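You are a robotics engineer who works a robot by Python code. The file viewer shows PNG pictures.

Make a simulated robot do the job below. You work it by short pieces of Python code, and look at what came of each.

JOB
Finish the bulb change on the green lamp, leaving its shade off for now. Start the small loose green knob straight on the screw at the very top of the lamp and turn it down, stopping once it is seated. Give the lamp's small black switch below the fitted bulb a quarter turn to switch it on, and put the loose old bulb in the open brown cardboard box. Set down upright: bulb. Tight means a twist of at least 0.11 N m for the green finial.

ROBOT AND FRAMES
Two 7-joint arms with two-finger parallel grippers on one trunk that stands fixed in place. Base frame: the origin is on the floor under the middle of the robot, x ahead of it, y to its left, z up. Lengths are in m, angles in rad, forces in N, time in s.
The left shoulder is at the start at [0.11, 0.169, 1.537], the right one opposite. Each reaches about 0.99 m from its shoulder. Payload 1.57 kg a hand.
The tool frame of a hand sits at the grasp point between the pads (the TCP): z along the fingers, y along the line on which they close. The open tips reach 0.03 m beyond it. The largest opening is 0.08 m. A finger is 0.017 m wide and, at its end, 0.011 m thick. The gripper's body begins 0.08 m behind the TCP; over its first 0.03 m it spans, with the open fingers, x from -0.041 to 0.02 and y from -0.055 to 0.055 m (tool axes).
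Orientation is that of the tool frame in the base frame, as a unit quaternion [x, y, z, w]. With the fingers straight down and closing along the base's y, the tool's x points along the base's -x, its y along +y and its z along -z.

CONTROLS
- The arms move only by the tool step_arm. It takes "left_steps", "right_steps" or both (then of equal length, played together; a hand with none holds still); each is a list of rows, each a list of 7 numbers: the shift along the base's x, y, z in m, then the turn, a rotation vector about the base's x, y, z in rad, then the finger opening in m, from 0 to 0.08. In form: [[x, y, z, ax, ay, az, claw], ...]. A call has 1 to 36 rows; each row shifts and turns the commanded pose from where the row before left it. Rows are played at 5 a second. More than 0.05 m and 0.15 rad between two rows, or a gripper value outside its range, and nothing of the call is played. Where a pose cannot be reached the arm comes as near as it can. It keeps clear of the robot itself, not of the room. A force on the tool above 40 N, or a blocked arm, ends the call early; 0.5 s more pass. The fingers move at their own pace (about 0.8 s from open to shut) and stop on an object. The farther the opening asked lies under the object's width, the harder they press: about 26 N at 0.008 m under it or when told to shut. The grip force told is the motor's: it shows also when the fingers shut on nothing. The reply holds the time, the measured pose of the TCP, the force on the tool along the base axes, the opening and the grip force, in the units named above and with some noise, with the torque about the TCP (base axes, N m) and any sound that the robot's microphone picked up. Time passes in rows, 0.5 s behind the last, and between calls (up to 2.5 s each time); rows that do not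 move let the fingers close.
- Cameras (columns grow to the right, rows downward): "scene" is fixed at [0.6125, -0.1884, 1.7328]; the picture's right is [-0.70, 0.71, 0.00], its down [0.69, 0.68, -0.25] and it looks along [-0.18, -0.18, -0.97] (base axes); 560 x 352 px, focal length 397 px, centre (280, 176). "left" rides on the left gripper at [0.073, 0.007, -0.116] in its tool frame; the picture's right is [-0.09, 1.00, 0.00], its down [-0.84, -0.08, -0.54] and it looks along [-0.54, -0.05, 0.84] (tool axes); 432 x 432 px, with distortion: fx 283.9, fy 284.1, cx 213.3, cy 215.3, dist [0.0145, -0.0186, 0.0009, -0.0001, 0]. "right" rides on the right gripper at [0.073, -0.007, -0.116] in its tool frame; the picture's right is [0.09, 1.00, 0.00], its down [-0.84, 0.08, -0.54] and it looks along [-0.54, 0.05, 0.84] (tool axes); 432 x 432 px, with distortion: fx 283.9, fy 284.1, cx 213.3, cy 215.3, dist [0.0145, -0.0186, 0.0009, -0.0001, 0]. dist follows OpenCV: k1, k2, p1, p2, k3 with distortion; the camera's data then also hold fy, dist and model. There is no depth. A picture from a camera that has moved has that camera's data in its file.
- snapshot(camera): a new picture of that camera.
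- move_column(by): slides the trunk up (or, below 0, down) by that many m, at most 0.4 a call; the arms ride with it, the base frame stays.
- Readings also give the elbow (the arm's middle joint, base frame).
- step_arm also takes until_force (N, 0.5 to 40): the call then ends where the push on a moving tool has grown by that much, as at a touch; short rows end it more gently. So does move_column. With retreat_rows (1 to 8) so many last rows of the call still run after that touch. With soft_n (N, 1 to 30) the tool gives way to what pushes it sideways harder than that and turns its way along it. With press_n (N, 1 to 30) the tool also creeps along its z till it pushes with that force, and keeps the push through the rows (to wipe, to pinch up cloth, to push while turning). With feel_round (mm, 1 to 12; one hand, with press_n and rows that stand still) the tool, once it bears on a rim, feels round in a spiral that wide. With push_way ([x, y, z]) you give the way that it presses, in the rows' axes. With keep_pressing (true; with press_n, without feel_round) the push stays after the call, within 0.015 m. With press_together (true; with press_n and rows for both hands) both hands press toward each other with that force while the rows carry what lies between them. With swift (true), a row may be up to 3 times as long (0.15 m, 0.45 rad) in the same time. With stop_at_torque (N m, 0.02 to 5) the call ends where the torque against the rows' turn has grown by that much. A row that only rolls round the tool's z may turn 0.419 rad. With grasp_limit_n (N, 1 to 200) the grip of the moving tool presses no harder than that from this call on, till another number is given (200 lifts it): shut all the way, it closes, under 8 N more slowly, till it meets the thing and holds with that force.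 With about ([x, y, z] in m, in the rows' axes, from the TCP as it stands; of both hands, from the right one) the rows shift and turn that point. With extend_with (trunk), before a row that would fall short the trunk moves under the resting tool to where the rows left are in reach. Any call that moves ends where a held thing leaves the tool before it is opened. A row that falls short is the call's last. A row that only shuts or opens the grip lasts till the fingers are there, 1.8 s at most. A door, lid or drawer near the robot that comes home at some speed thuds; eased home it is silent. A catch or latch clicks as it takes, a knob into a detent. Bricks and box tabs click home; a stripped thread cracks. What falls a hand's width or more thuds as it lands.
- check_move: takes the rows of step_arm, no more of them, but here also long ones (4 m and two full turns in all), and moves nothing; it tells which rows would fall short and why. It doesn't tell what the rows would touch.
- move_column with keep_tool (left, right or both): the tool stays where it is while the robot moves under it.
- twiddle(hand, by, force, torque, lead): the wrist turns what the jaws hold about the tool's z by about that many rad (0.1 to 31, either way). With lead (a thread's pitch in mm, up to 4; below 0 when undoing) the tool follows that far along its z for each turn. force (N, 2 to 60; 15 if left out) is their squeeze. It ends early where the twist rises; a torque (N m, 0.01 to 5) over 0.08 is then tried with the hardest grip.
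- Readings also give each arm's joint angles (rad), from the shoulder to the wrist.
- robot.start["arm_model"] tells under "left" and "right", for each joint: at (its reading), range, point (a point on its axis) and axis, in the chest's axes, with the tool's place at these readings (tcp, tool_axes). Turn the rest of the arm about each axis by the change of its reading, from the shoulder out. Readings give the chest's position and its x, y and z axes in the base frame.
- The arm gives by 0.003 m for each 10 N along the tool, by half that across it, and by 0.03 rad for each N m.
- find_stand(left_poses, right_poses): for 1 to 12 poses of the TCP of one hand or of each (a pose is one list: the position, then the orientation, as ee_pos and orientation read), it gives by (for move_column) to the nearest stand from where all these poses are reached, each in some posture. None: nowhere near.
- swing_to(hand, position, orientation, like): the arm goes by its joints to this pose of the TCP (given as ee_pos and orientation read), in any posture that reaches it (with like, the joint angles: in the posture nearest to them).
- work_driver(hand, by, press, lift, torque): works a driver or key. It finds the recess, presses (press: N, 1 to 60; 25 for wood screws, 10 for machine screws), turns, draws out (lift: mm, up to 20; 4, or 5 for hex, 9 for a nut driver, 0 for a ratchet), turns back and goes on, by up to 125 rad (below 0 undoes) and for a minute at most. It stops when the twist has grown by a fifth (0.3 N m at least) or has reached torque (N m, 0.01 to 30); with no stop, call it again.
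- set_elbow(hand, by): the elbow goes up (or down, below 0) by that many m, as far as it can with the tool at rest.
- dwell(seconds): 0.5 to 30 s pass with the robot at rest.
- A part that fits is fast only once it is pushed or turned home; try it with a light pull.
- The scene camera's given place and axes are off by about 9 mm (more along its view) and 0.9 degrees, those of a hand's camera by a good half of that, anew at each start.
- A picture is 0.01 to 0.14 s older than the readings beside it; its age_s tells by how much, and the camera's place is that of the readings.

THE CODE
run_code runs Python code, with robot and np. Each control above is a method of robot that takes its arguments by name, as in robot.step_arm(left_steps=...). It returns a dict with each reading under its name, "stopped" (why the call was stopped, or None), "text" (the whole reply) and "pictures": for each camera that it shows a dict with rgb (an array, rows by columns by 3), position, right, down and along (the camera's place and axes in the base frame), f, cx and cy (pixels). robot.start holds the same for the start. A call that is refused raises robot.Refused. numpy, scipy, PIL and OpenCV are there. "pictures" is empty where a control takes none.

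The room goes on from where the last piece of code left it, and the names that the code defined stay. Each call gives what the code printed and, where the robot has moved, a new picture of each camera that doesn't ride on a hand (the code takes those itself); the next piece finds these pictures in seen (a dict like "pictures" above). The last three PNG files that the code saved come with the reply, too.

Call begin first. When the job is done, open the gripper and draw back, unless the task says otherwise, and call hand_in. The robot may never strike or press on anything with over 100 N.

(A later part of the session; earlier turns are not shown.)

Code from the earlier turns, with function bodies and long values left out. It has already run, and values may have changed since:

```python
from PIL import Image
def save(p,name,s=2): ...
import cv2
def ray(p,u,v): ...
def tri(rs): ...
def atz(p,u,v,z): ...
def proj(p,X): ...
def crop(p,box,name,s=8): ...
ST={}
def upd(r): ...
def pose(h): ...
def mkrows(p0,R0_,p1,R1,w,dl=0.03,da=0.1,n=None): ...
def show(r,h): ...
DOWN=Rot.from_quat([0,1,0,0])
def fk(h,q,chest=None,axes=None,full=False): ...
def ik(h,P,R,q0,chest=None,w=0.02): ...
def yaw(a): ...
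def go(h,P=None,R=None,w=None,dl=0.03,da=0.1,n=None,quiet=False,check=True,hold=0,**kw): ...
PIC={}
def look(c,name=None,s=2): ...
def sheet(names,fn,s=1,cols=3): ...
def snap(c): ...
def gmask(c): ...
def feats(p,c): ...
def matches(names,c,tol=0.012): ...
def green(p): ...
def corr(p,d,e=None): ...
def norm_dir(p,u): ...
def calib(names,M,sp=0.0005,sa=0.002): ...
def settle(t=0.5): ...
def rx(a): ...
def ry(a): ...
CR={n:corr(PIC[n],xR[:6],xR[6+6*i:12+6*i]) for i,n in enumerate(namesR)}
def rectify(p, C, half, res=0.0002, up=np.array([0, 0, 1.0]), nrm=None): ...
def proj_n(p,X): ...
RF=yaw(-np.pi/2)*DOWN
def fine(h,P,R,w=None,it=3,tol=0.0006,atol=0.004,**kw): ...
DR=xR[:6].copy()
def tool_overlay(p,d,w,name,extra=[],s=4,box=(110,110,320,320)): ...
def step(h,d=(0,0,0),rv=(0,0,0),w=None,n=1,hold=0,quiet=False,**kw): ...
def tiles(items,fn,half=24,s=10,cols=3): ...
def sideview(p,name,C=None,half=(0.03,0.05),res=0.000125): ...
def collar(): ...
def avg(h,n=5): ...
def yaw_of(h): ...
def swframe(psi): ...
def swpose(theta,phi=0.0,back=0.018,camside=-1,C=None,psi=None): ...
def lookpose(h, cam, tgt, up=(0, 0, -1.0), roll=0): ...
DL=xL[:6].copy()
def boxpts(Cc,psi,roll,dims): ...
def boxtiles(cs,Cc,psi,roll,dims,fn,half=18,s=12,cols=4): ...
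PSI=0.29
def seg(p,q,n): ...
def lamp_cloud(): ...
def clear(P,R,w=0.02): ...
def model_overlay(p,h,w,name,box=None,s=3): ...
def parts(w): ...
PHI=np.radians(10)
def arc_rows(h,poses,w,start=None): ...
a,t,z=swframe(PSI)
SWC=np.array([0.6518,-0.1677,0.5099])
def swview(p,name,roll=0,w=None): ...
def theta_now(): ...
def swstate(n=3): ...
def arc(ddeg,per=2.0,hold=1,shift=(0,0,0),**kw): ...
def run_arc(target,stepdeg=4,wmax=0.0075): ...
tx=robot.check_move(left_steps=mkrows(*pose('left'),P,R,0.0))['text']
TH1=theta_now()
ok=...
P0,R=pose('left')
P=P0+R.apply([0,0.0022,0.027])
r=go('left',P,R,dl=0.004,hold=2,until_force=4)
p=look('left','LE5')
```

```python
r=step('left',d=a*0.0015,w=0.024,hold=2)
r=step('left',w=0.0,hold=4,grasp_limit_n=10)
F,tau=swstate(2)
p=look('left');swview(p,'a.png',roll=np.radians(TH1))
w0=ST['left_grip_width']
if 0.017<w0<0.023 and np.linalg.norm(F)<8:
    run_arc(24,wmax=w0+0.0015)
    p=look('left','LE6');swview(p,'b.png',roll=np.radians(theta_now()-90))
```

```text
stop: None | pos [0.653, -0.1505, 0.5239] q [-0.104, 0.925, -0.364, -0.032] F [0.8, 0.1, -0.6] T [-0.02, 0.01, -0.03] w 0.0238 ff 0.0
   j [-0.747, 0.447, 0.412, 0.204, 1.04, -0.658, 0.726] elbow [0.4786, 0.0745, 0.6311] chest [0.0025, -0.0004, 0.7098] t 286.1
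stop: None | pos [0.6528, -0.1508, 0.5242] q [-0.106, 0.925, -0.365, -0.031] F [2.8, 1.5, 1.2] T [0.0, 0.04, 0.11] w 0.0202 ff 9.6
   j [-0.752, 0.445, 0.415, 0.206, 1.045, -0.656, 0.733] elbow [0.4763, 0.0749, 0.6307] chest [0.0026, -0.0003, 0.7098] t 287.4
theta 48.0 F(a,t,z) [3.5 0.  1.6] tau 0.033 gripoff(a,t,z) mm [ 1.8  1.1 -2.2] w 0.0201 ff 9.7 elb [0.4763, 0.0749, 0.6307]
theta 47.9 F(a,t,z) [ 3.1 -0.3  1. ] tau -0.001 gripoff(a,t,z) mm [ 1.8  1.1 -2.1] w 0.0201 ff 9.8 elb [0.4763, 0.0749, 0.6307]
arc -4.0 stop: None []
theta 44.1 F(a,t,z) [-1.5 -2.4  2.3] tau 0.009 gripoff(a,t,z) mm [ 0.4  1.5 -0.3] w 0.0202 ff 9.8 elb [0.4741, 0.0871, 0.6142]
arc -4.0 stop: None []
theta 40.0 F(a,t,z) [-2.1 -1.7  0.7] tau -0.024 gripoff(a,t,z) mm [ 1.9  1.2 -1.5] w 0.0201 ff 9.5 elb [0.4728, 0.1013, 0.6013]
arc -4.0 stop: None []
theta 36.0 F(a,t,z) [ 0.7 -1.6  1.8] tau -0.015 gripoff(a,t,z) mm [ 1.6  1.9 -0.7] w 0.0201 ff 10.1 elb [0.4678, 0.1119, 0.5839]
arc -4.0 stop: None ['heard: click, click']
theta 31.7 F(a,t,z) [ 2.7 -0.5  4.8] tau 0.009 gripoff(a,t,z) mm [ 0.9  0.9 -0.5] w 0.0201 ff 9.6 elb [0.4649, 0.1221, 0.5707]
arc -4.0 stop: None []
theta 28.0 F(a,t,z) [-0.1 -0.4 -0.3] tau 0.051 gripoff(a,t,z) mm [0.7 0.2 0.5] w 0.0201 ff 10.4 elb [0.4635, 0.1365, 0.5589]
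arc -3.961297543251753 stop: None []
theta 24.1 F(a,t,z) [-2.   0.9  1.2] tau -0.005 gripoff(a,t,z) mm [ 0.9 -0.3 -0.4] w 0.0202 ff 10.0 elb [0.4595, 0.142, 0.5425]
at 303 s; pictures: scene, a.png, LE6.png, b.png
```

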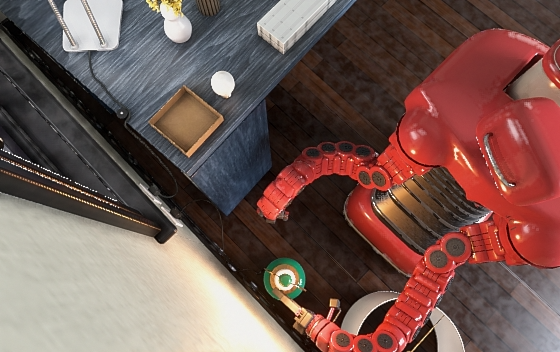

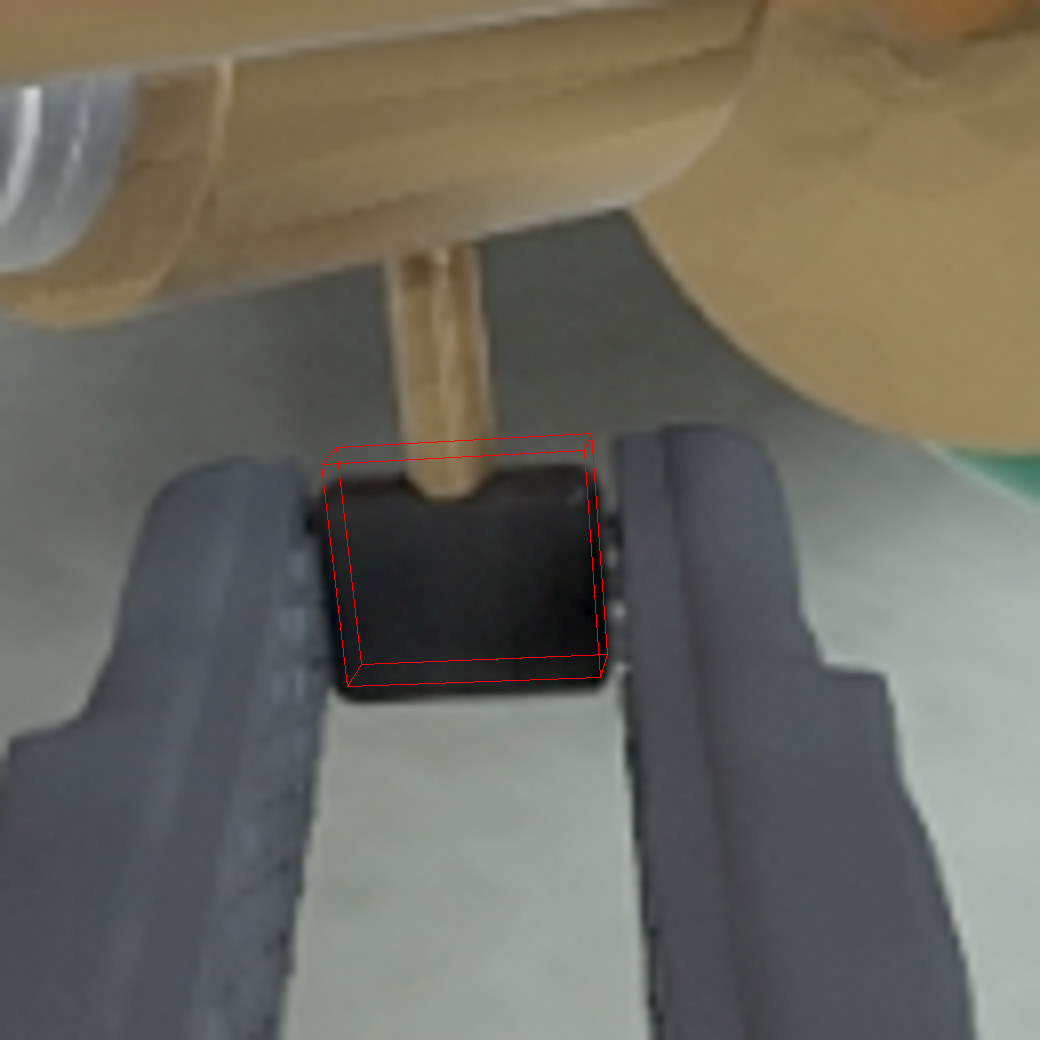

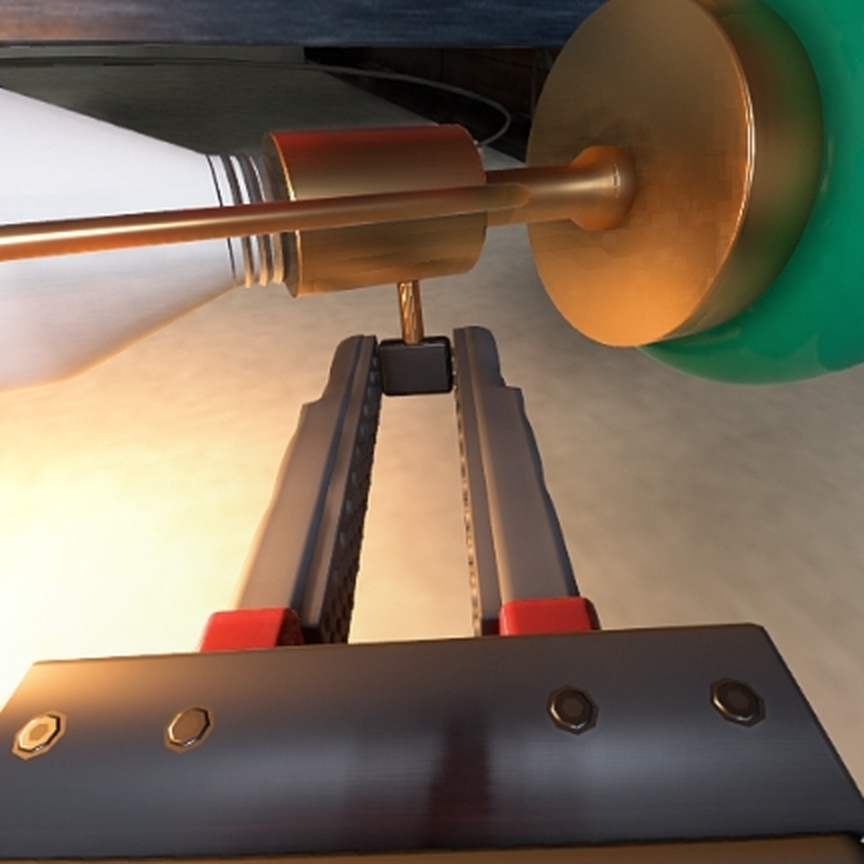

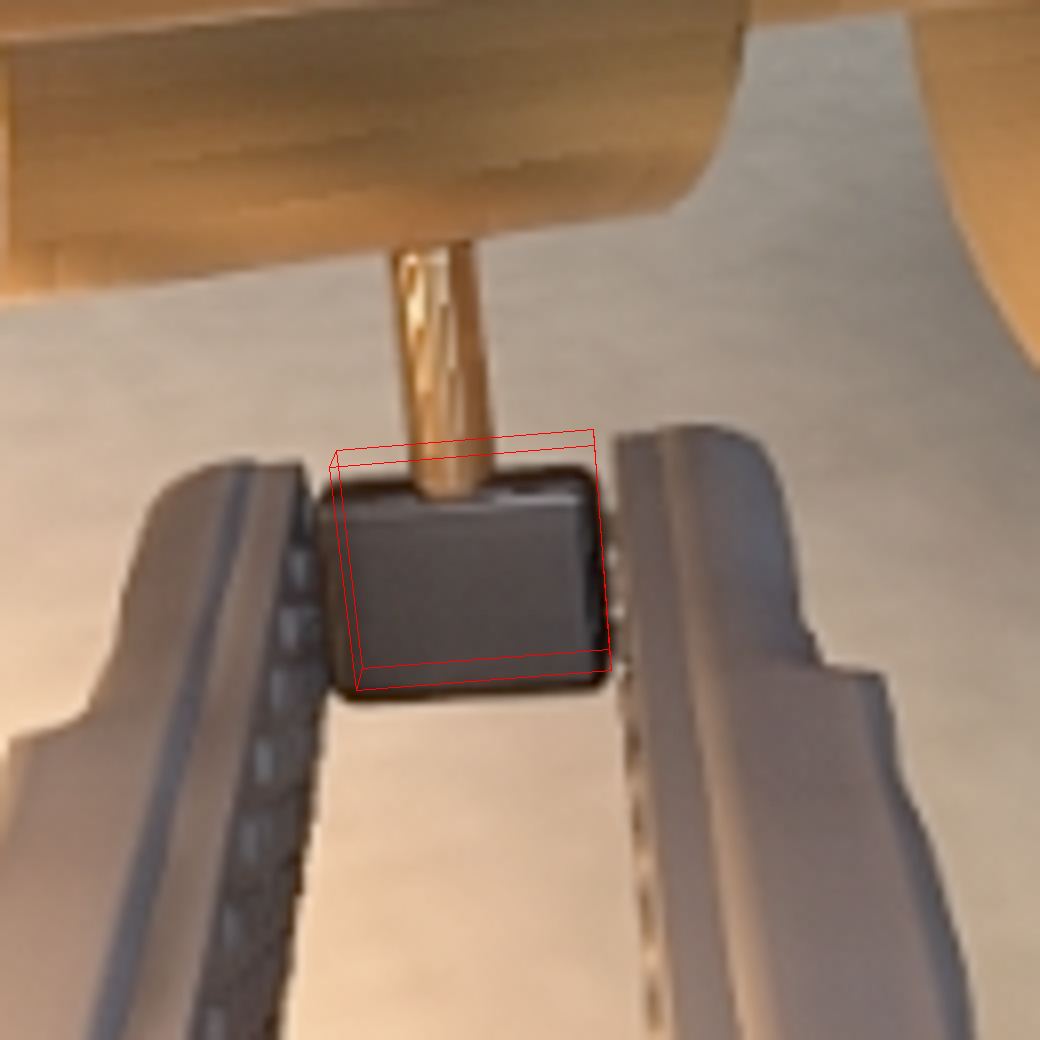

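```python
run_arc(4,wmax=w0+0.0012)
for i in range(4):
    r=arc(-2,per=1.0,until_force=8);F,tau=swstate(4)
    if r['stopped'] or tau>0.07 or ST['left_grip_width']>w0+0.0006: print('end?');break
p=look('left');swview(p,'b.png',roll=np.radians(-90))
```

```text
theta 24.1 F(a,t,z) [-2.3  1.3  1.4] tau 0.020 gripoff(a,t,z) mm [ 0.9 -0.3 -0.4] w 0.0202 ff 9.8 elb [0.4595, 0.142, 0.5425]
arc -4.0 stop: None []
theta 19.8 F(a,t,z) [ 0.4 -1.9  2.4] tau 0.004 gripoff(a,t,z) mm [ 0.9  0.9 -1.2] w 0.0202 ff 9.6 elb [0.456, 0.15, 0.5273]
arc -4.0 stop: None []
theta 16.1 F(a,t,z) [-1.5 -1.9  4.2] tau -0.005 gripoff(a,t,z) mm [ 2.9 -0.4  0.6] w 0.0202 ff 9.3 elb [0.4507, 0.1556, 0.5129]
arc -4.0 stop: None []
theta 11.9 F(a,t,z) [ 0.8 -2.2  2.8] tau 0.024 gripoff(a,t,z) mm [1.2 0.9 0.5] w 0.0202 ff 9.9 elb [0.4504, 0.1583, 0.4988]
arc -4.0 stop: None []
theta 7.6 F(a,t,z) [ 3.7 -1.8  4. ] tau 0.017 gripoff(a,t,z) mm [ 1.6  2.2 -0.4] w 0.0199 ff 8.7 elb [0.4429, 0.1654, 0.4826]
arc -3.570709507003131 stop: None []
theta 4.4 F(a,t,z) [ 0.4 -0.3  0.6] tau 0.017 gripoff(a,t,z) mm [1.3 1.2 0.1] w 0.0199 ff 8.9 elb [0.4451, 0.1614, 0.4717]
arc -2 stop: None []
theta 2.3 F(a,t,z) [-1.6  1.9  1.8] tau -0.024 gripoff(a,t,z) mm [ 1.5  1.5 -0.6] w 0.0199 ff 8.6 elb [0.4461, 0.1604, 0.4661]
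arc -2 stop: None []
theta 0.5 F(a,t,z) [-1.4  2.2  1.8] tau 0.018 gripoff(a,t,z) mm [1.3 1.1 0.5] w 0.0199 ff 8.6 elb [0.441, 0.1623, 0.4639]
arc -2 stop: None []
theta -1.5 F(a,t,z) [-1.2  1.4  2.4] tau 0.061 gripoff(a,t,z) mm [ 1.1 -0.3  0.6] w 0.0199 ff 8.9 elb [0.4408, 0.1575, 0.453]
arc -2 stop: None []
theta -3.7 F(a,t,z) [-2.3  1.7  2.6] tau 0.107 gripoff(a,t,z) mm [1.1 0.5 0.2] w 0.02 ff 9.8 elb [0.4406, 0.1595, 0.4494]
end?
at 327 s; pictures: scene, b.png
```

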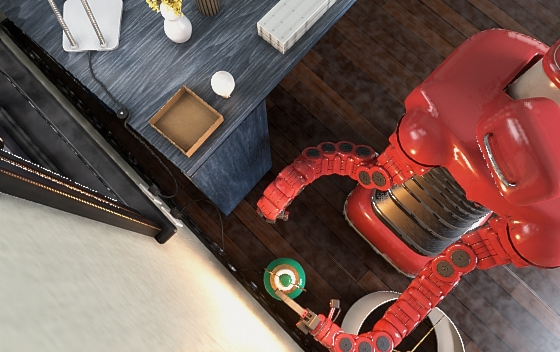

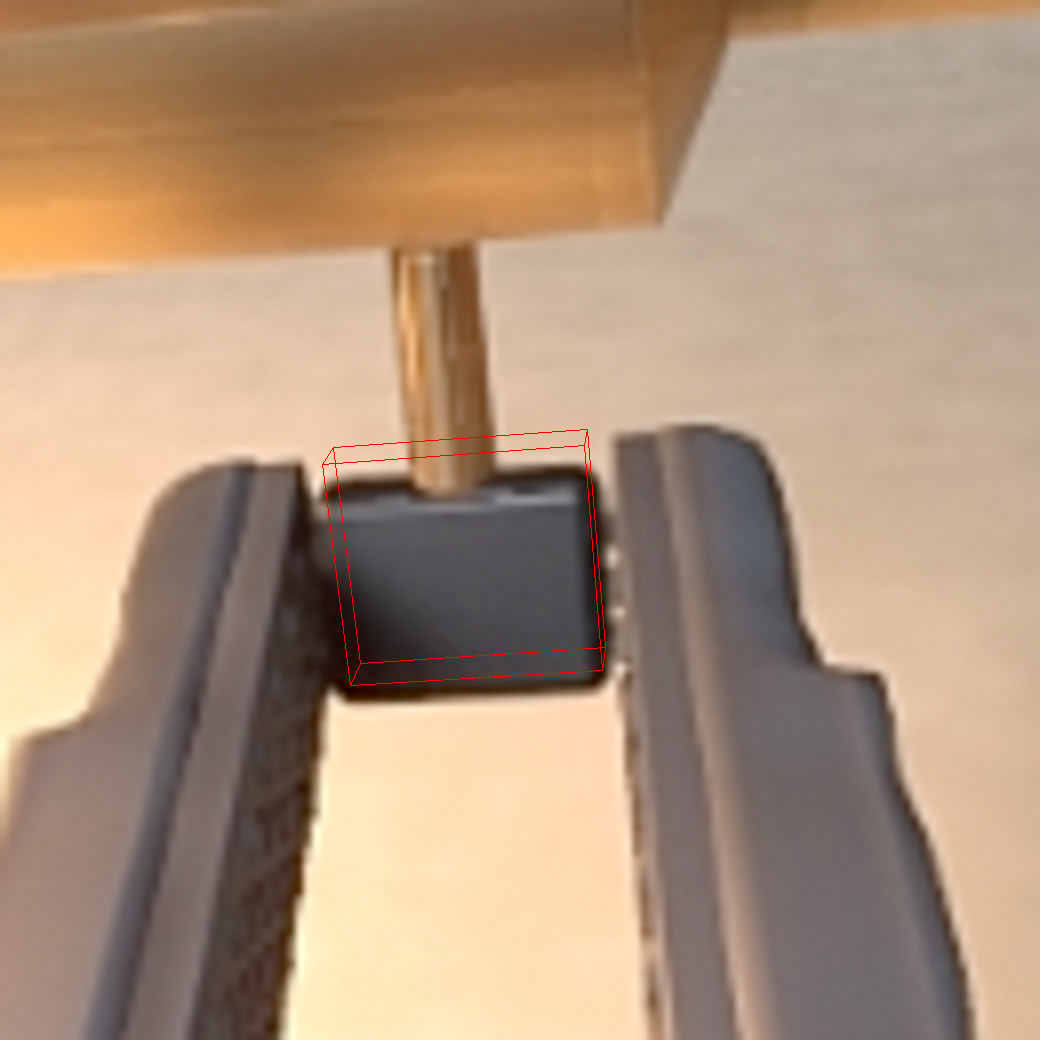

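```python
r=step('left',w=0.034,hold=3)
P0,R=pose('left')
r=go('left',P0+R.apply([0,0,-0.04]),R,dl=0.008,until_force=5)
r=go('left',*swpose(np.radians(8),np.radians(3),back=0.12),dl=0.015,da=0.05,hold=1)
settle();p=look('left','LE7')
boxtiles([corr(p,DL)],SWC,PSI,np.radians(-90),(0.016,0.02,0.006),'b.png',half=22,s=11,cols=1)
```

```text
stop: None | pos [0.6516, -0.1446, 0.5091] q [0.035, -0.684, 0.728, -0.046] F [-0.2, -0.1, -0.7] T [0.0, -0.04, 0.0] w 0.0341 ff 0.0
   j [-0.342, 0.264, 0.218, 0.244, 1.894, -0.45, 0.211] elbow [0.4406, 0.1595, 0.4494] chest [0.0025, -0.0002, 0.7098] t 327.9
stop: None | pos [0.6453, -0.106, 0.5073] q [0.035, -0.684, 0.728, -0.046] F [-0.2, -0.2, -0.7] T [-0.01, -0.03, 0.01] w 0.0341 ff 0.0
   j [-0.274, 0.25, 0.23, 0.26, 1.936, -0.469, 0.236] elbow [0.4336, 0.1853, 0.444] chest [0.0025, -0.0001, 0.7098] t 329.9
stop: None | pos [0.6265, -0.0509, 0.5252] q [-0.091, 0.748, -0.653, 0.075] F [0.9, -0.7, 0.3] T [0.05, -0.01, 0.0] w 0.0341 ff 0.0
   j [-0.255, 0.206, 0.391, 0.363, 1.976, -0.436, 0.6] elbow [0.4029, 0.2495, 0.4754] chest [0.0009, -0.0016, 0.7146] t 331.4
at 332 s; pictures: scene, LE7.png, b.png
```

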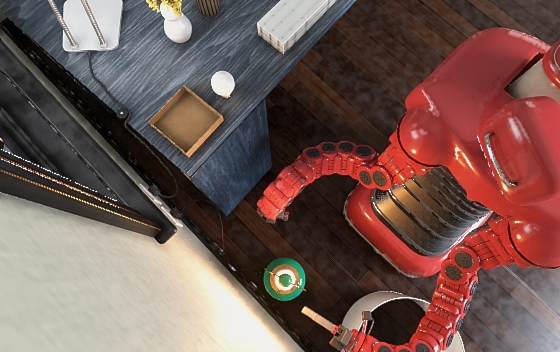

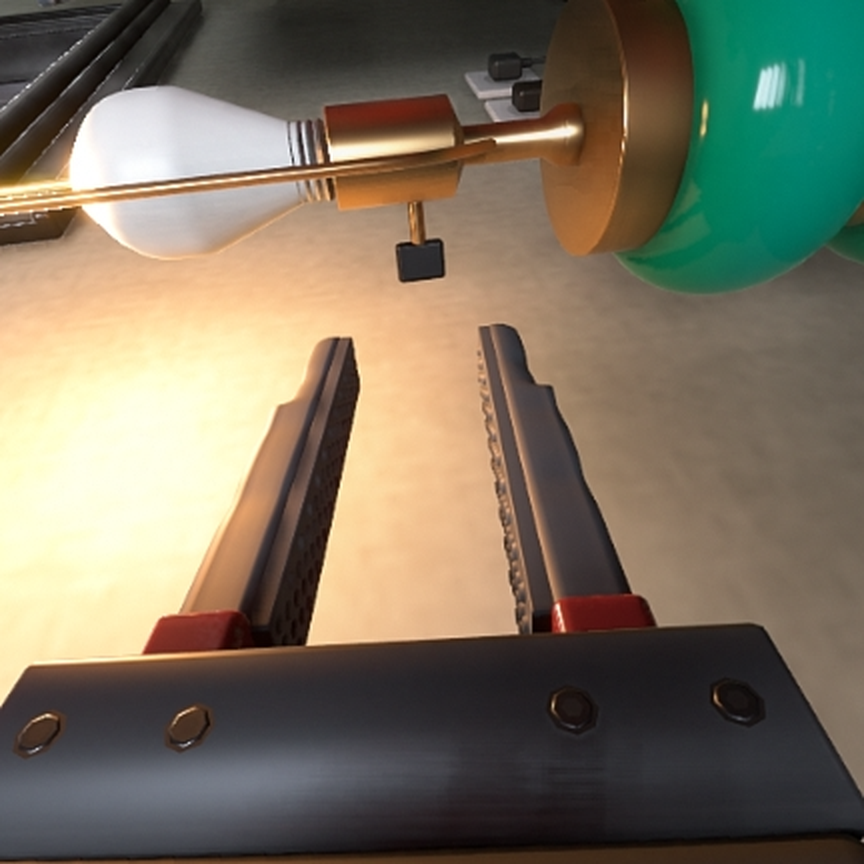

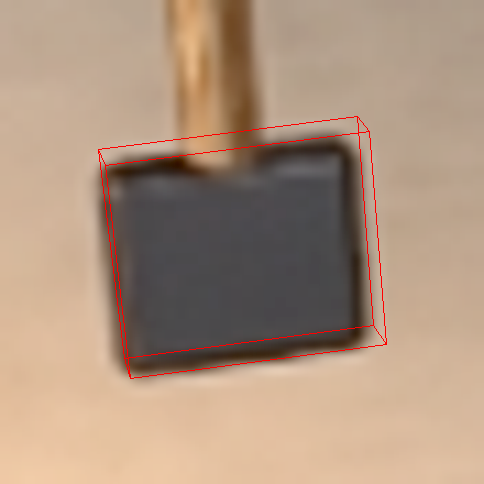

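```python
r=go('left',*swpose(np.radians(25),np.radians(-5),back=0.20),hold=1)
if r and not r['stopped']:
    r=upd(robot.move_column(by=0.33));show(r,'left');show(r,'right');print(r.get('heard'))
    r=upd(robot.move_column(by=0.33));show(r,'left');show(r,'right');print(r.get('heard'))
```

```text
stop: None | pos [0.5815, 0.0017, 0.5928] q [-0.146, 0.831, -0.524, 0.114] F [0.0, 0.3, 0.4] T [0.0, 0.02, -0.02] w 0.0341 ff 0.2
   j [-0.066, 0.265, 0.522, 0.482, 1.979, -0.483, 1.175] elbow [0.3839, 0.3082, 0.5701] chest [0.0018, -0.0006, 0.7078] t 333.3
stop: None | pos [0.582, 0.0017, 0.9217] q [-0.145, 0.832, -0.524, 0.113] F [0.7, 0.2, -0.8] T [0.0, 0.02, -0.02] w 0.0341 ff 0.1
   j [-0.065, 0.265, 0.522, 0.482, 1.983, -0.483, 1.175] elbow [0.3896, 0.3095, 0.8992] chest [0.0036, 0.0004, 1.0369] t 337.6
stop: None | pos [0.4791, -0.37, 0.589] q [-0.295, 0.955, -0.001, 0.0] F [-0.1, 0.2, -0.5] T [0.03, -0.01, 0.01] w 0.0798 ff 0.0
   j [0.168, 0.134, 0.555, 0.443, 1.197, -0.684, -0.565] elbow [0.285, -0.3756, 0.8071] chest [0.0036, 0.0004, 1.0369] t 337.6
None
stop: None | pos [0.5832, 0.0031, 1.2523] q [-0.145, 0.832, -0.524, 0.113] F [0.7, -0.1, 0.9] T [-0.01, 0.0, -0.01] w 0.0341 ff 0.1
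   j [-0.059, 0.264, 0.518, 0.483, 1.977, -0.483, 1.175] elbow [0.3865, 0.3098, 1.2292] chest [0.0034, -0.0015, 1.3689] t 342.0
stop: None | pos [0.4792, -0.3694, 0.9195] q [-0.295, 0.955, 0.0, 0.001] F [-0.6, -0.9, 0.1] T [0.0, 0.0, 0.04] w 0.0798 ff 0.1
   j [0.171, 0.133, 0.552, 0.442, 1.187, -0.682, -0.569] elbow [0.2855, -0.3759, 1.1405] chest [0.0034, -0.0015, 1.3689] t 342.0
None
at 342 s; pictures: scene
```

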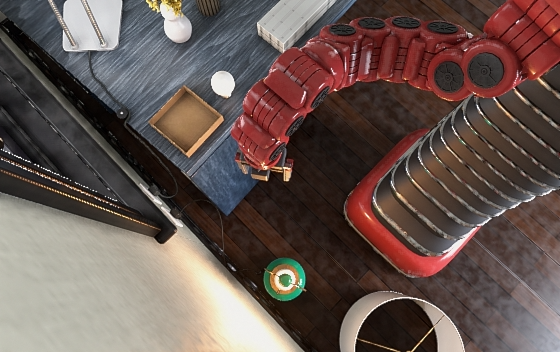

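```python
r=go('right',[0.43,-0.52,0.93],yaw(0.2)*DOWN)
r=go('right',[0.383,-0.63,0.925],DOWN,hold=1);settle();PIC['RH0']=look('right')
r=go('right',[0.383,-0.63,0.915],yaw(-0.8)*DOWN,da=0.14,hold=1);settle();PIC['RH1']=look('right')
r=go('right',[0.383,-0.63,0.915],RF,da=0.14,hold=1);settle();PIC['RH2']=look('right')
sheet(['RH0','RH1','RH2'],'a.png',1.4)
ps=[list(map(float,np.r_[P,RF.as_quat()])) for P in([0.383,-0.63,0.817],[0.383,-0.63,0.89],[0.51,-0.64,0.89],[0.51,-0.64,0.817])]
print(robot.find_stand(right_poses=ps)['text'])
```

```text
stop: None | pos [0.4306, -0.5185, 0.9325] q [-0.095, 0.995, 0.0, -0.002] F [-0.8, -0.4, -0.3] T [0.03, -0.02, -0.05] w 0.0798 ff 0.1
   j [0.276, 0.194, 0.606, 0.342, 1.096, -0.689, -0.684] elbow [0.2607, -0.4263, 1.1492] chest [0.0033, -0.0013, 1.345] t 343.9
stop: None | pos [0.3818, -0.6311, 0.9231] q [-0.003, 1.0, -0.001, -0.002] F [0.6, -0.4, -0.5] T [0.02, 0.0, 0.02] w 0.0798 ff 0.2
   j [0.365, 0.305, 0.501, 0.192, 0.571, -0.63, -1.065] elbow [0.2822, -0.4595, 1.1705] chest [0.0021, -0.0009, 1.3559] t 345.6
stop: None | pos [0.3839, -0.6292, 0.9154] q [0.39, 0.921, 0.001, 0.001] F [0.2, 0.4, 0.0] T [-0.02, 0.03, 0.01] w 0.0798 ff 0.3
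   j [0.157, 0.377, 0.579, 0.068, 0.408, -0.55, -0.445] elbow [0.3168, -0.4449, 1.1983] chest [0.0023, -0.0011, 1.3559] t 347.9
stop: None | pos [0.3826, -0.6314, 0.9135] q [0.709, 0.705, -0.001, -0.001] F [-0.3, 1.2, 0.7] T [-0.01, -0.01, 0.0] w 0.0798 ff 0.0
   j [0.152, 0.45, 0.578, -0.002, 0.202, -0.492, 0.26] elbow [0.3354, -0.4479, 1.2234] chest [0.0024, -0.0011, 1.3559] t 350.0
by: -0.2
at 351 s; pictures: scene, a.png
```

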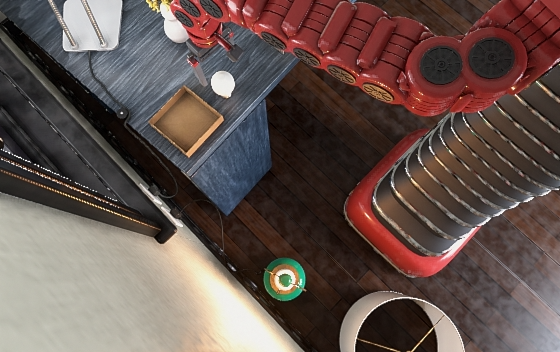

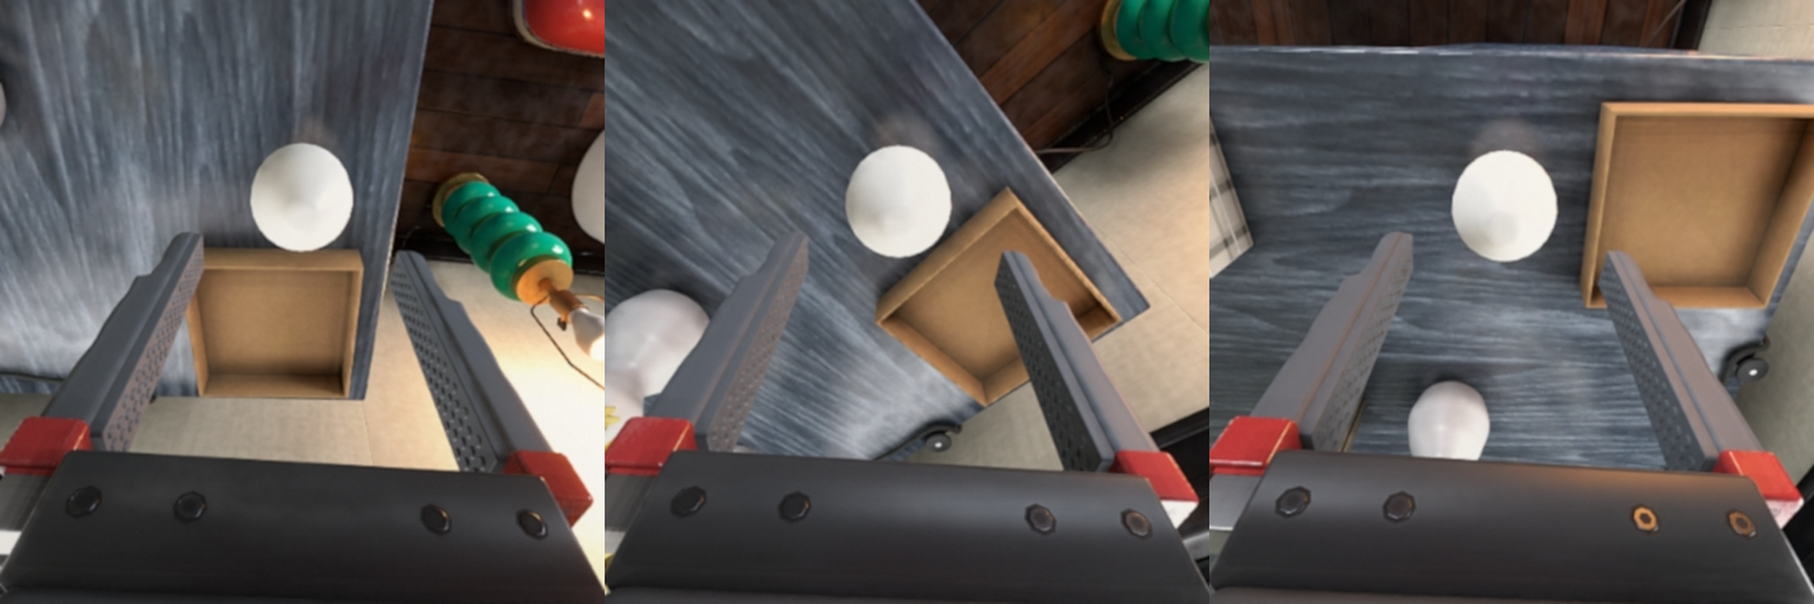

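```python
def bulb_ray(p,seed):
    g=p['rgb'].min(2);m=(g>165).astype(np.uint8)
    m=cv2.morphologyEx(m,cv2.MORPH_OPEN,np.ones((5,5),np.uint8))
    cs,_=cv2.findContours(m,cv2.RETR_EXTERNAL,cv2.CHAIN_APPROX_NONE)
    c=[c for c in cs if cv2.pointPolygonTest(c,tuple(map(float,seed)),False)>0][0][:,0,:]
    D=np.array([ray(p,*u)[1] for u in c.astype(float)])
    n=np.linalg.lstsq(D,np.ones(len(D)),rcond=None)[0];k=np.linalg.norm(n)
    return (p['position'],n/k),np.arccos(1/k)
CH={n:corr(PIC[n],DR) for n in['RH0','RH1','RH2']}
rs=[bulb_ray(CH[n],(212,143)) for n in CH]
B,e=tri([x[0] for x in rs]);print(B,e,[np.sin(x[1])*np.linalg.norm(B-x[0][0]) for x in rs])
def px(n,u,v): return ray(CH[n],(u-604.8*int(n[-1]))/1.4-0.5,v/1.4-0.5)
c1=tri([px('RH0',361,267),px('RH1',1007,190),px('RH2',1603,103)])
c2=tri([px('RH1',877,321),px('RH2',1586,306)])
c3=tri([px('RH0',200,396),px('RH1',984,403),px('RH2',1768,308)])
c4=tri([px('RH0',350,397),px('RH1',1120,320)])
for c in(c1,c2,c3,c4):print(c)
BOX=np.mean([c[0] for c in(c1,c2,c3,c4)],0);print(BOX)
r=go('right',[0.383,-0.63,0.89],RF,hold=1)
r=upd(robot.move_column(by=-0.13,keep_tool='right'));show(r,'right');show(r,'left')
```

```text
[ 0.3803 -0.6283  0.8271] [0.0007, 0.0008, 0.0007] [np.float64(0.02660688951854863), np.float64(0.027014479647002924), np.float64(0.02788775003106049)]
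(array([ 0.4306, -0.5797,  0.7901]), [0.0055, 0.0037, 0.0032])
(array([ 0.444 , -0.7058,  0.7992]), [0.0002, 0.0002])
(array([ 0.5835, -0.7019,  0.7864]), [0.0008, 0.0022, 0.0015])
(array([ 0.5566, -0.5694,  0.8014]), [0.0002, 0.0002])
[ 0.5036 -0.6392  0.7943]
stop: None | pos [0.3831, -0.63, 0.8902] q [0.708, 0.706, -0.001, -0.001] F [0.8, 0.1, -0.4] T [-0.03, -0.03, 0.03] w 0.0798 ff 0.0
   j [0.194, 0.443, 0.546, -0.014, 0.216, -0.468, 0.264] elbow [0.3325, -0.4507, 1.2114] chest [0.0024, -0.0008, 1.3559] t 351.4
stop: None | pos [0.3841, -0.6314, 0.8912] q [0.708, 0.706, -0.001, -0.001] F [1.3, -0.2, 0.6] T [0.0, 0.04, 0.01] w 0.0798 ff 0.0
   j [0.127, 0.658, 0.635, -0.072, -0.391, -0.475, 0.264] elbow [0.3325, -0.4525, 1.2119] chest [0.0037, -0.0014, 1.2238] t 359.3
stop: None | pos [0.5821, 0.003, 1.1223] q [-0.144, 0.831, -0.524, 0.113] F [-0.4, 1.4, -0.5] T [-0.01, 0.01, -0.03] w 0.0341 ff 0.0
   j [-0.12, 0.274, 0.588, 0.469, 2.073, -0.476, 1.159] elbow [0.3819, 0.3113, 1.1024] chest [0.0037, -0.0014, 1.2238] t 359.3
at 359 s; pictures: scene
```

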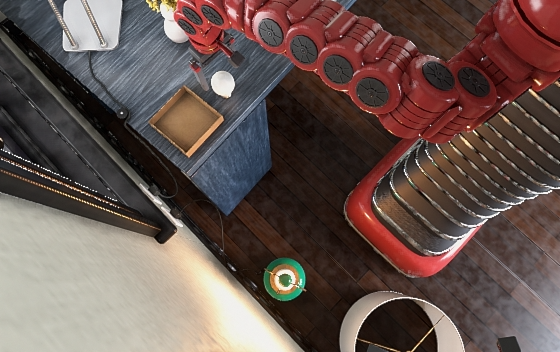

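```python
def bulb_overlay(p,Bc,half=55,s=5):
    c=proj(p,np.r_[Bc[:2],0.815]);x0,y0=int(c[0])-half,int(c[1])-half
    im=np.array(Image.fromarray(p['rgb']).crop((x0,y0,x0+2*half,y0+2*half)).resize((2*half*s,2*half*s),Image.BICUBIC))
    an=np.arange(0,6.3,0.1)
    for zz,rr in[(0.76,0.0135),(0.81,0.029),(0.826,0.029),(0.851,0.003)]:
        U=((proj_n(p,np.c_[Bc[0]+rr*np.cos(an),Bc[1]+rr*np.sin(an),zz+0*an])+0.5-[x0,y0])*s).astype(np.int32)
        cv2.polylines(im,[U],True,(255,0,0),1)
    return im
Bc=np.array([0.381,-0.630])
Image.fromarray(np.vstack([np.hstack([bulb_overlay(CH[n],Bc) for n in CH]),np.hstack([bulb_overlay(CR[n],Bc) for n in['RA0','RA2','RB0']])])).save('a.png')
seq=[(np.array(P),RF) for P in([0.381,-0.63,0.818],[0.381,-0.63,0.885],[0.505,-0.64,0.885],[0.505,-0.64,0.82])]
print(robot.check_move(right_steps=arc_rows('right',seq,0.08))['text'])
```

```text
right hand would fall short: row 9 (row 9: the arm can't take that pose from this posture; short by 0.011 m and 0.0 rad; the last pose is in reach with the trunk moved by -0.05 m; with extend_with the robot looks for a place from which the rows are in reach)
at 359 s; pictures: scene, a.png
```

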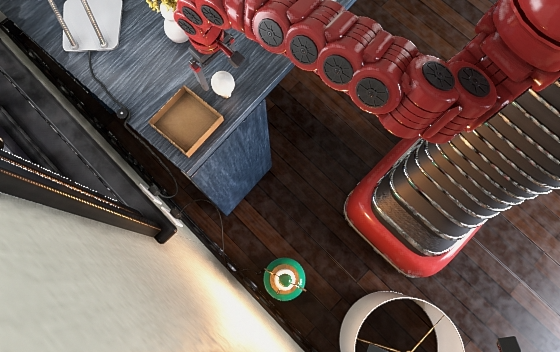

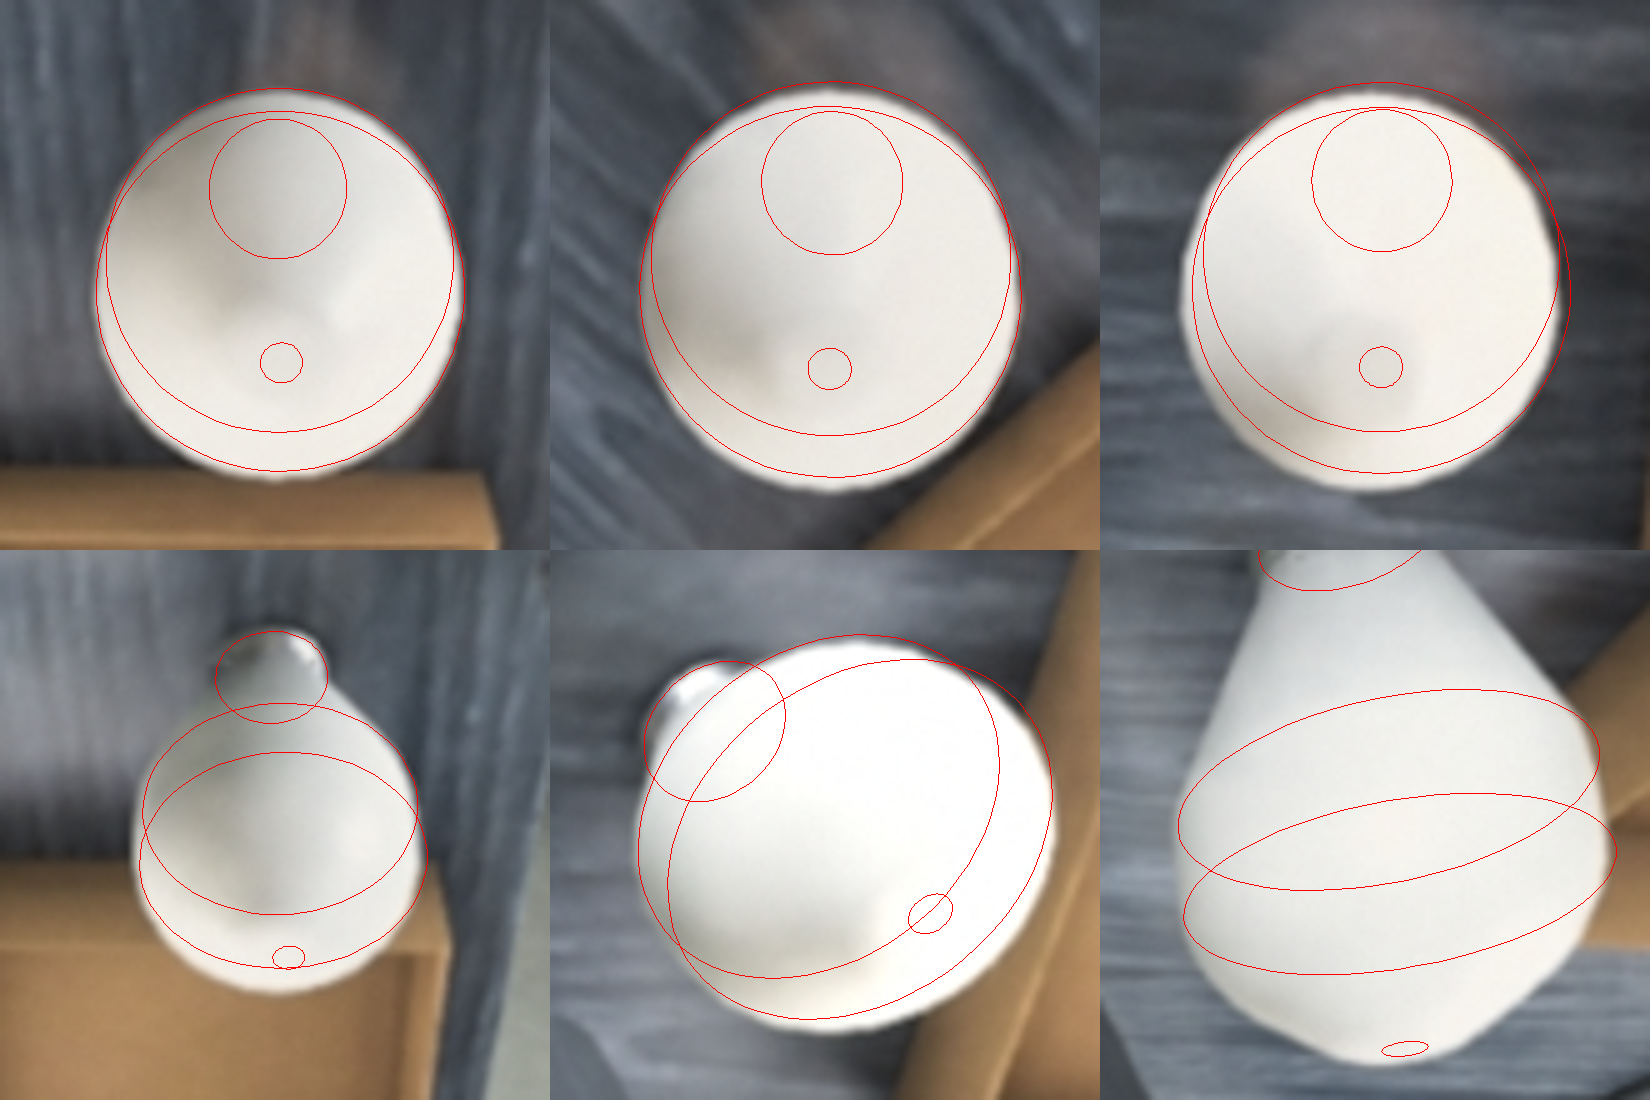

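```python
r=upd(robot.move_column(by=0.08,keep_tool='right'));show(r,'right')
r=upd(robot.set_elbow(hand='right',by=-0.08));show(r,'right');print(r['text'][-300:])
```

```text
stop: None | pos [0.3848, -0.632, 0.89] q [0.709, 0.705, -0.001, -0.001] F [0.1, 0.0, -0.1] T [0.02, 0.02, 0.03] w 0.0798 ff 0.1
   j [0.265, 0.604, 0.559, -0.126, -0.234, -0.393, 0.293] elbow [0.3341, -0.4747, 1.2461] chest [0.0041, -0.0009, 1.3041] t 361.1
stop: None | pos [0.3847, -0.632, 0.8905] q [0.708, 0.706, -0.001, -0.001] F [-0.2, 0.2, -0.9] T [0.0, 0.03, 0.02] w 0.0798 ff 0.1
   j [0.122, 0.51, 0.609, -0.019, 0.038, -0.494, 0.232] elbow [0.3387, -0.4475, 1.2012] chest [0.0035, -0.0001, 1.2921] t 363.1

right_finger_force: 0.1
right_joint angles: [0.122, 0.51, 0.609, -0.019, 0.038, -0.494, 0.232]
right_elbow: [0.3387, -0.4475, 1.2012]
trunk travel left (down, up): [-0.693, 0.197]
chest position: [0.0035, -0.0001, 1.2921]
chest axes: [[1.0, 0.0, -0.0026], [0.0, 1.0, 0.0008], [0.0026, -0.0008, 1.0]]
at 363 s; pictures: scene
```

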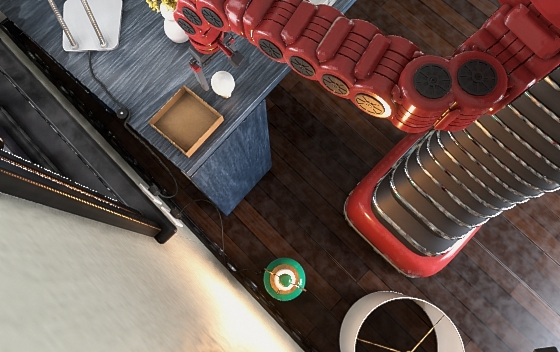

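```python
r=upd(robot.set_elbow(hand='right',by=-0.08));show(r,'right')
print(robot.check_move(right_steps=arc_rows('right',seq,0.08))['text'])
for ch in(1.29,1.22,1.18,1.15):
    q=[0.5,0.35,0.3,0.2,0.5,-0.6,0.4];print(ch)
    for P,R in seq:
        q,e1,e2=ik('right',P,R,q,chest=[0.003,0,ch]);pts=fk('right',q,[0.003,0,ch],full=True)[2]
        print('  ',round(e1,3),round(e2,3),np.round(q,2),np.round(pts[3],2))
```

```text
stop: None | pos [0.3837, -0.6312, 0.8899] q [0.708, 0.706, -0.002, -0.001] F [-0.6, 1.6, -0.2] T [-0.03, -0.02, -0.03] w 0.0798 ff 0.0
   j [0.325, 0.319, 0.536, 0.194, 0.574, -0.653, 0.508] elbow [0.2897, -0.4597, 1.124] chest [0.0025, -0.0003, 1.2955] t 364.8
right hand would fall short: row 7, 8, 9 (row 7: the arm can't take that pose from this posture; short by 0.003 m and 0.0 rad; the last pose is in reach with the trunk moved by -0.1 m; with extend_with the robot looks for a place from which the rows are in reach)
1.29
   0.0 0.001 [ 0.75  0.33  0.18  0.19  0.2  -0.59  0.56] [ 0.28 -0.47  1.09]
   0.0 0.0 [ 0.52  0.4   0.34  0.11  0.23 -0.57  0.43] [ 0.31 -0.47  1.17]
   0.03 0.155 [ 0.67  0.38  0.11  0.19  0.09 -0.59  0.73] [ 0.34 -0.45  1.13]
   0.039 0.186 [ 0.67  0.34  0.11  0.19  0.11 -0.53  0.74] [ 0.33 -0.44  1.1 ]
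1.22
   0.0 0.0 [ 0.45  0.35  0.42  0.18  0.41 -0.64  0.49] [ 0.29 -0.46  1.07]
   0.0 0.0 [ 0.38  0.39  0.47  0.18  0.35 -0.68  0.44] [ 0.3  -0.46  1.11]
   0.027 0.141 [ 0.67  0.42  0.11  0.19  0.07 -0.63  0.72] [ 0.34 -0.45  1.11]
   0.03 0.154 [ 0.67  0.38  0.11  0.19  0.09 -0.59  0.73] [ 0.34 -0.45  1.07]
1.18
   0.0 0.0 [ 0.4   0.37  0.46  0.18  0.39 -0.66  0.46] [ 0.3  -0.46  1.05]
   0.0 0.0 [ 0.38  0.45  0.45  0.15  0.18 -0.68  0.39] [ 0.31 -0.45  1.11]
   0.027 0.142 [ 0.67  0.45  0.11  0.19  0.05 -0.66  0.71] [ 0.34 -0.45  1.09]
   0.027 0.144 [ 0.67  0.41  0.11  0.19  0.08 -0.62  0.72] [ 0.34 -0.45  1.05]
1.15
   0.0 0.0 [ 0.38  0.4   0.47  0.18  0.34 -0.68  0.44] [ 0.3  -0.46  1.04]
   0.0 0.0 [ 0.42  0.5   0.4   0.13  0.07 -0.68  0.39] [ 0.31 -0.45  1.11]
   0.027 0.147 [ 0.66  0.47  0.11  0.19  0.04 -0.67  0.71] [ 0.34 -0.45  1.08]
   0.027 0.141 [ 0.67  0.43  0.11  0.19  0.07 -0.64  0.72] [ 0.34 -0.45  1.04]
at 365 s; pictures: scene
```

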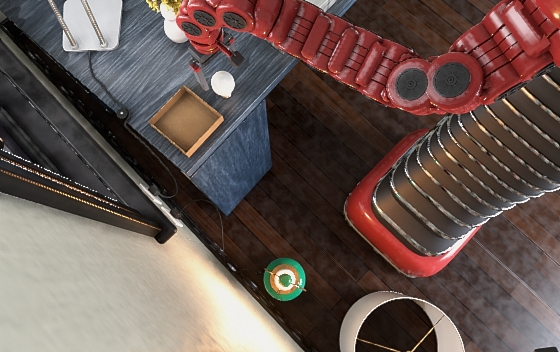

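```python
RBG=yaw(-0.87)*ry(-0.26)*DOWN
print(RBG.as_matrix())
BP=np.array([0.3802,-0.631,0.821]);BT=np.array([0.503,-0.637,0.821])
seq=[(P,RBG) for P in(BP+[0,0,0.07],BP,BP+[0,0,0.06],BT+[0,0,0.06],BT,BT+[0,0,0.09])]
print(robot.check_move(right_steps=arc_rows('right',seq,0.08))['text'])
for ch in(1.29,1.24):
    q=ST['right_joint angles'];print(ch)
    for P,R in seq:
        q,e1,e2=ik('right',P,R,q,chest=[0.003,0,ch]);pts=fk('right',q,[0.003,0,ch],full=True)[2]
        print('  ',round(e1,3),round(e2,3),np.round(q,2),np.round(pts[3],2))
```

```text
[[-0.6232  0.7643  0.1658]
 [ 0.7386  0.6448 -0.1965]
 [-0.2571  0.     -0.9664]]
every row is in reach
1.29
   0.0 0.0 [ 0.46  0.21  0.61  0.34  1.05 -0.62  0.17] [ 0.2  -0.46  1.09]
   0.0 0.0 [ 0.47  0.18  0.53  0.32  0.91 -0.56  0.11] [ 0.21 -0.46  1.05]
   0.0 0.0 [ 0.46  0.2   0.6   0.34  1.04 -0.61  0.16] [ 0.2  -0.46  1.09]
   0.003 0.017 [ 0.66  0.37  0.12  0.19  0.11 -0.54  0.03] [ 0.34 -0.45  1.12]
   0.012 0.052 [ 0.67  0.33  0.11  0.19  0.11 -0.48  0.04] [ 0.33 -0.44  1.09]
   0.001 0.005 [ 0.67  0.39  0.11  0.19  0.09 -0.56  0.02] [ 0.34 -0.45  1.14]
1.24
   0.0 0.0 [ 0.48  0.24  0.63  0.36  1.08 -0.67  0.19] [ 0.2  -0.47  1.07]
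   0.0 0.0 [ 0.49  0.2   0.57  0.35  1.   -0.61  0.17] [ 0.2  -0.46  1.03]
   0.0 0.0 [ 0.48  0.24  0.62  0.36  1.08 -0.66  0.19] [ 0.2  -0.47  1.06]
   0.0 0.002 [ 0.59  0.39  0.18  0.21  0.15 -0.59  0.01] [ 0.34 -0.45  1.1 ]
   0.005 0.022 [ 0.67  0.36  0.11  0.19  0.1  -0.53  0.03] [ 0.34 -0.45  1.07]
   0.0 0.0 [ 0.62  0.4   0.16  0.23  0.13 -0.63  0.02] [ 0.34 -0.45  1.11]
at 365 s; pictures: scene
```

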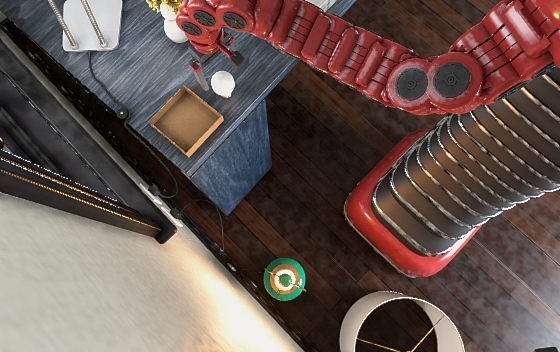

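```python
RBG=yaw(-0.65)*ry(-0.33)*DOWN
zt=RBG.apply([0,0,1])
BP=np.array([0.3802,-0.631,0.821])-0.008*zt;BT=np.array([0.499,-0.635,0.821])-0.008*zt
r=go('right',BP-0.075*zt+[0,0,0.005],RBG,w=0.078,dl=0.015,da=0.1,hold=1)
r=upd(robot.move_column(by=-0.035,keep_tool='right'));show(r,'right')
seq=[(P,RBG) for P in(BP,BP+[0,0,0.06],BT+[0,0,0.06],BT,BT-0.08*zt)]
print(robot.check_move(right_steps=arc_rows('right',seq,0.08))['text'])
fine('right',BP-0.045*zt,RBG,it=2,tol=0.0015,atol=0.01)
p=look('right','RI0');tool_overlay(p,DR,0.078,'a.png',[np.r_[0.3802,-0.631,0.821],np.r_[0.3802,-0.631,0.851]])
```

```text
stop: None | pos [0.3586, -0.6161, 0.9056] q [0.311, 0.937, -0.051, 0.153] F [0.0, -0.1, 0.0] T [0.01, 0.01, -0.03] w 0.0798 ff 0.0
   j [0.806, 0.175, 0.538, 0.431, 1.161, -0.613, -0.002] elbow [0.1448, -0.4538, 1.0838] chest [0.0008, -0.0004, 1.2923] t 367.3
stop: None | pos [0.3587, -0.6158, 0.9054] q [0.312, 0.936, -0.049, 0.155] F [0.2, -0.5, 0.7] T [0.0, 0.01, -0.02] w 0.0798 ff 0.1
   j [0.859, 0.201, 0.517, 0.447, 1.173, -0.648, 0.023] elbow [0.1472, -0.4635, 1.0693] chest [0.0022, -0.0009, 1.2609] t 368.5
every row is in reach
stop: None | pos [0.3666, -0.6197, 0.8713] q [0.316, 0.934, -0.053, 0.156] F [-0.3, 0.0, 0.5] T [0.0, 0.0, 0.0] w 0.0798 ff 0.1
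   j [0.792, 0.178, 0.515, 0.422, 1.103, -0.611, -0.01] elbow [0.1554, -0.4565, 1.0483] chest [0.0023, -0.0009, 1.2609] t 370.4
at 370 s; pictures: scene, RI0.png, a.png
```

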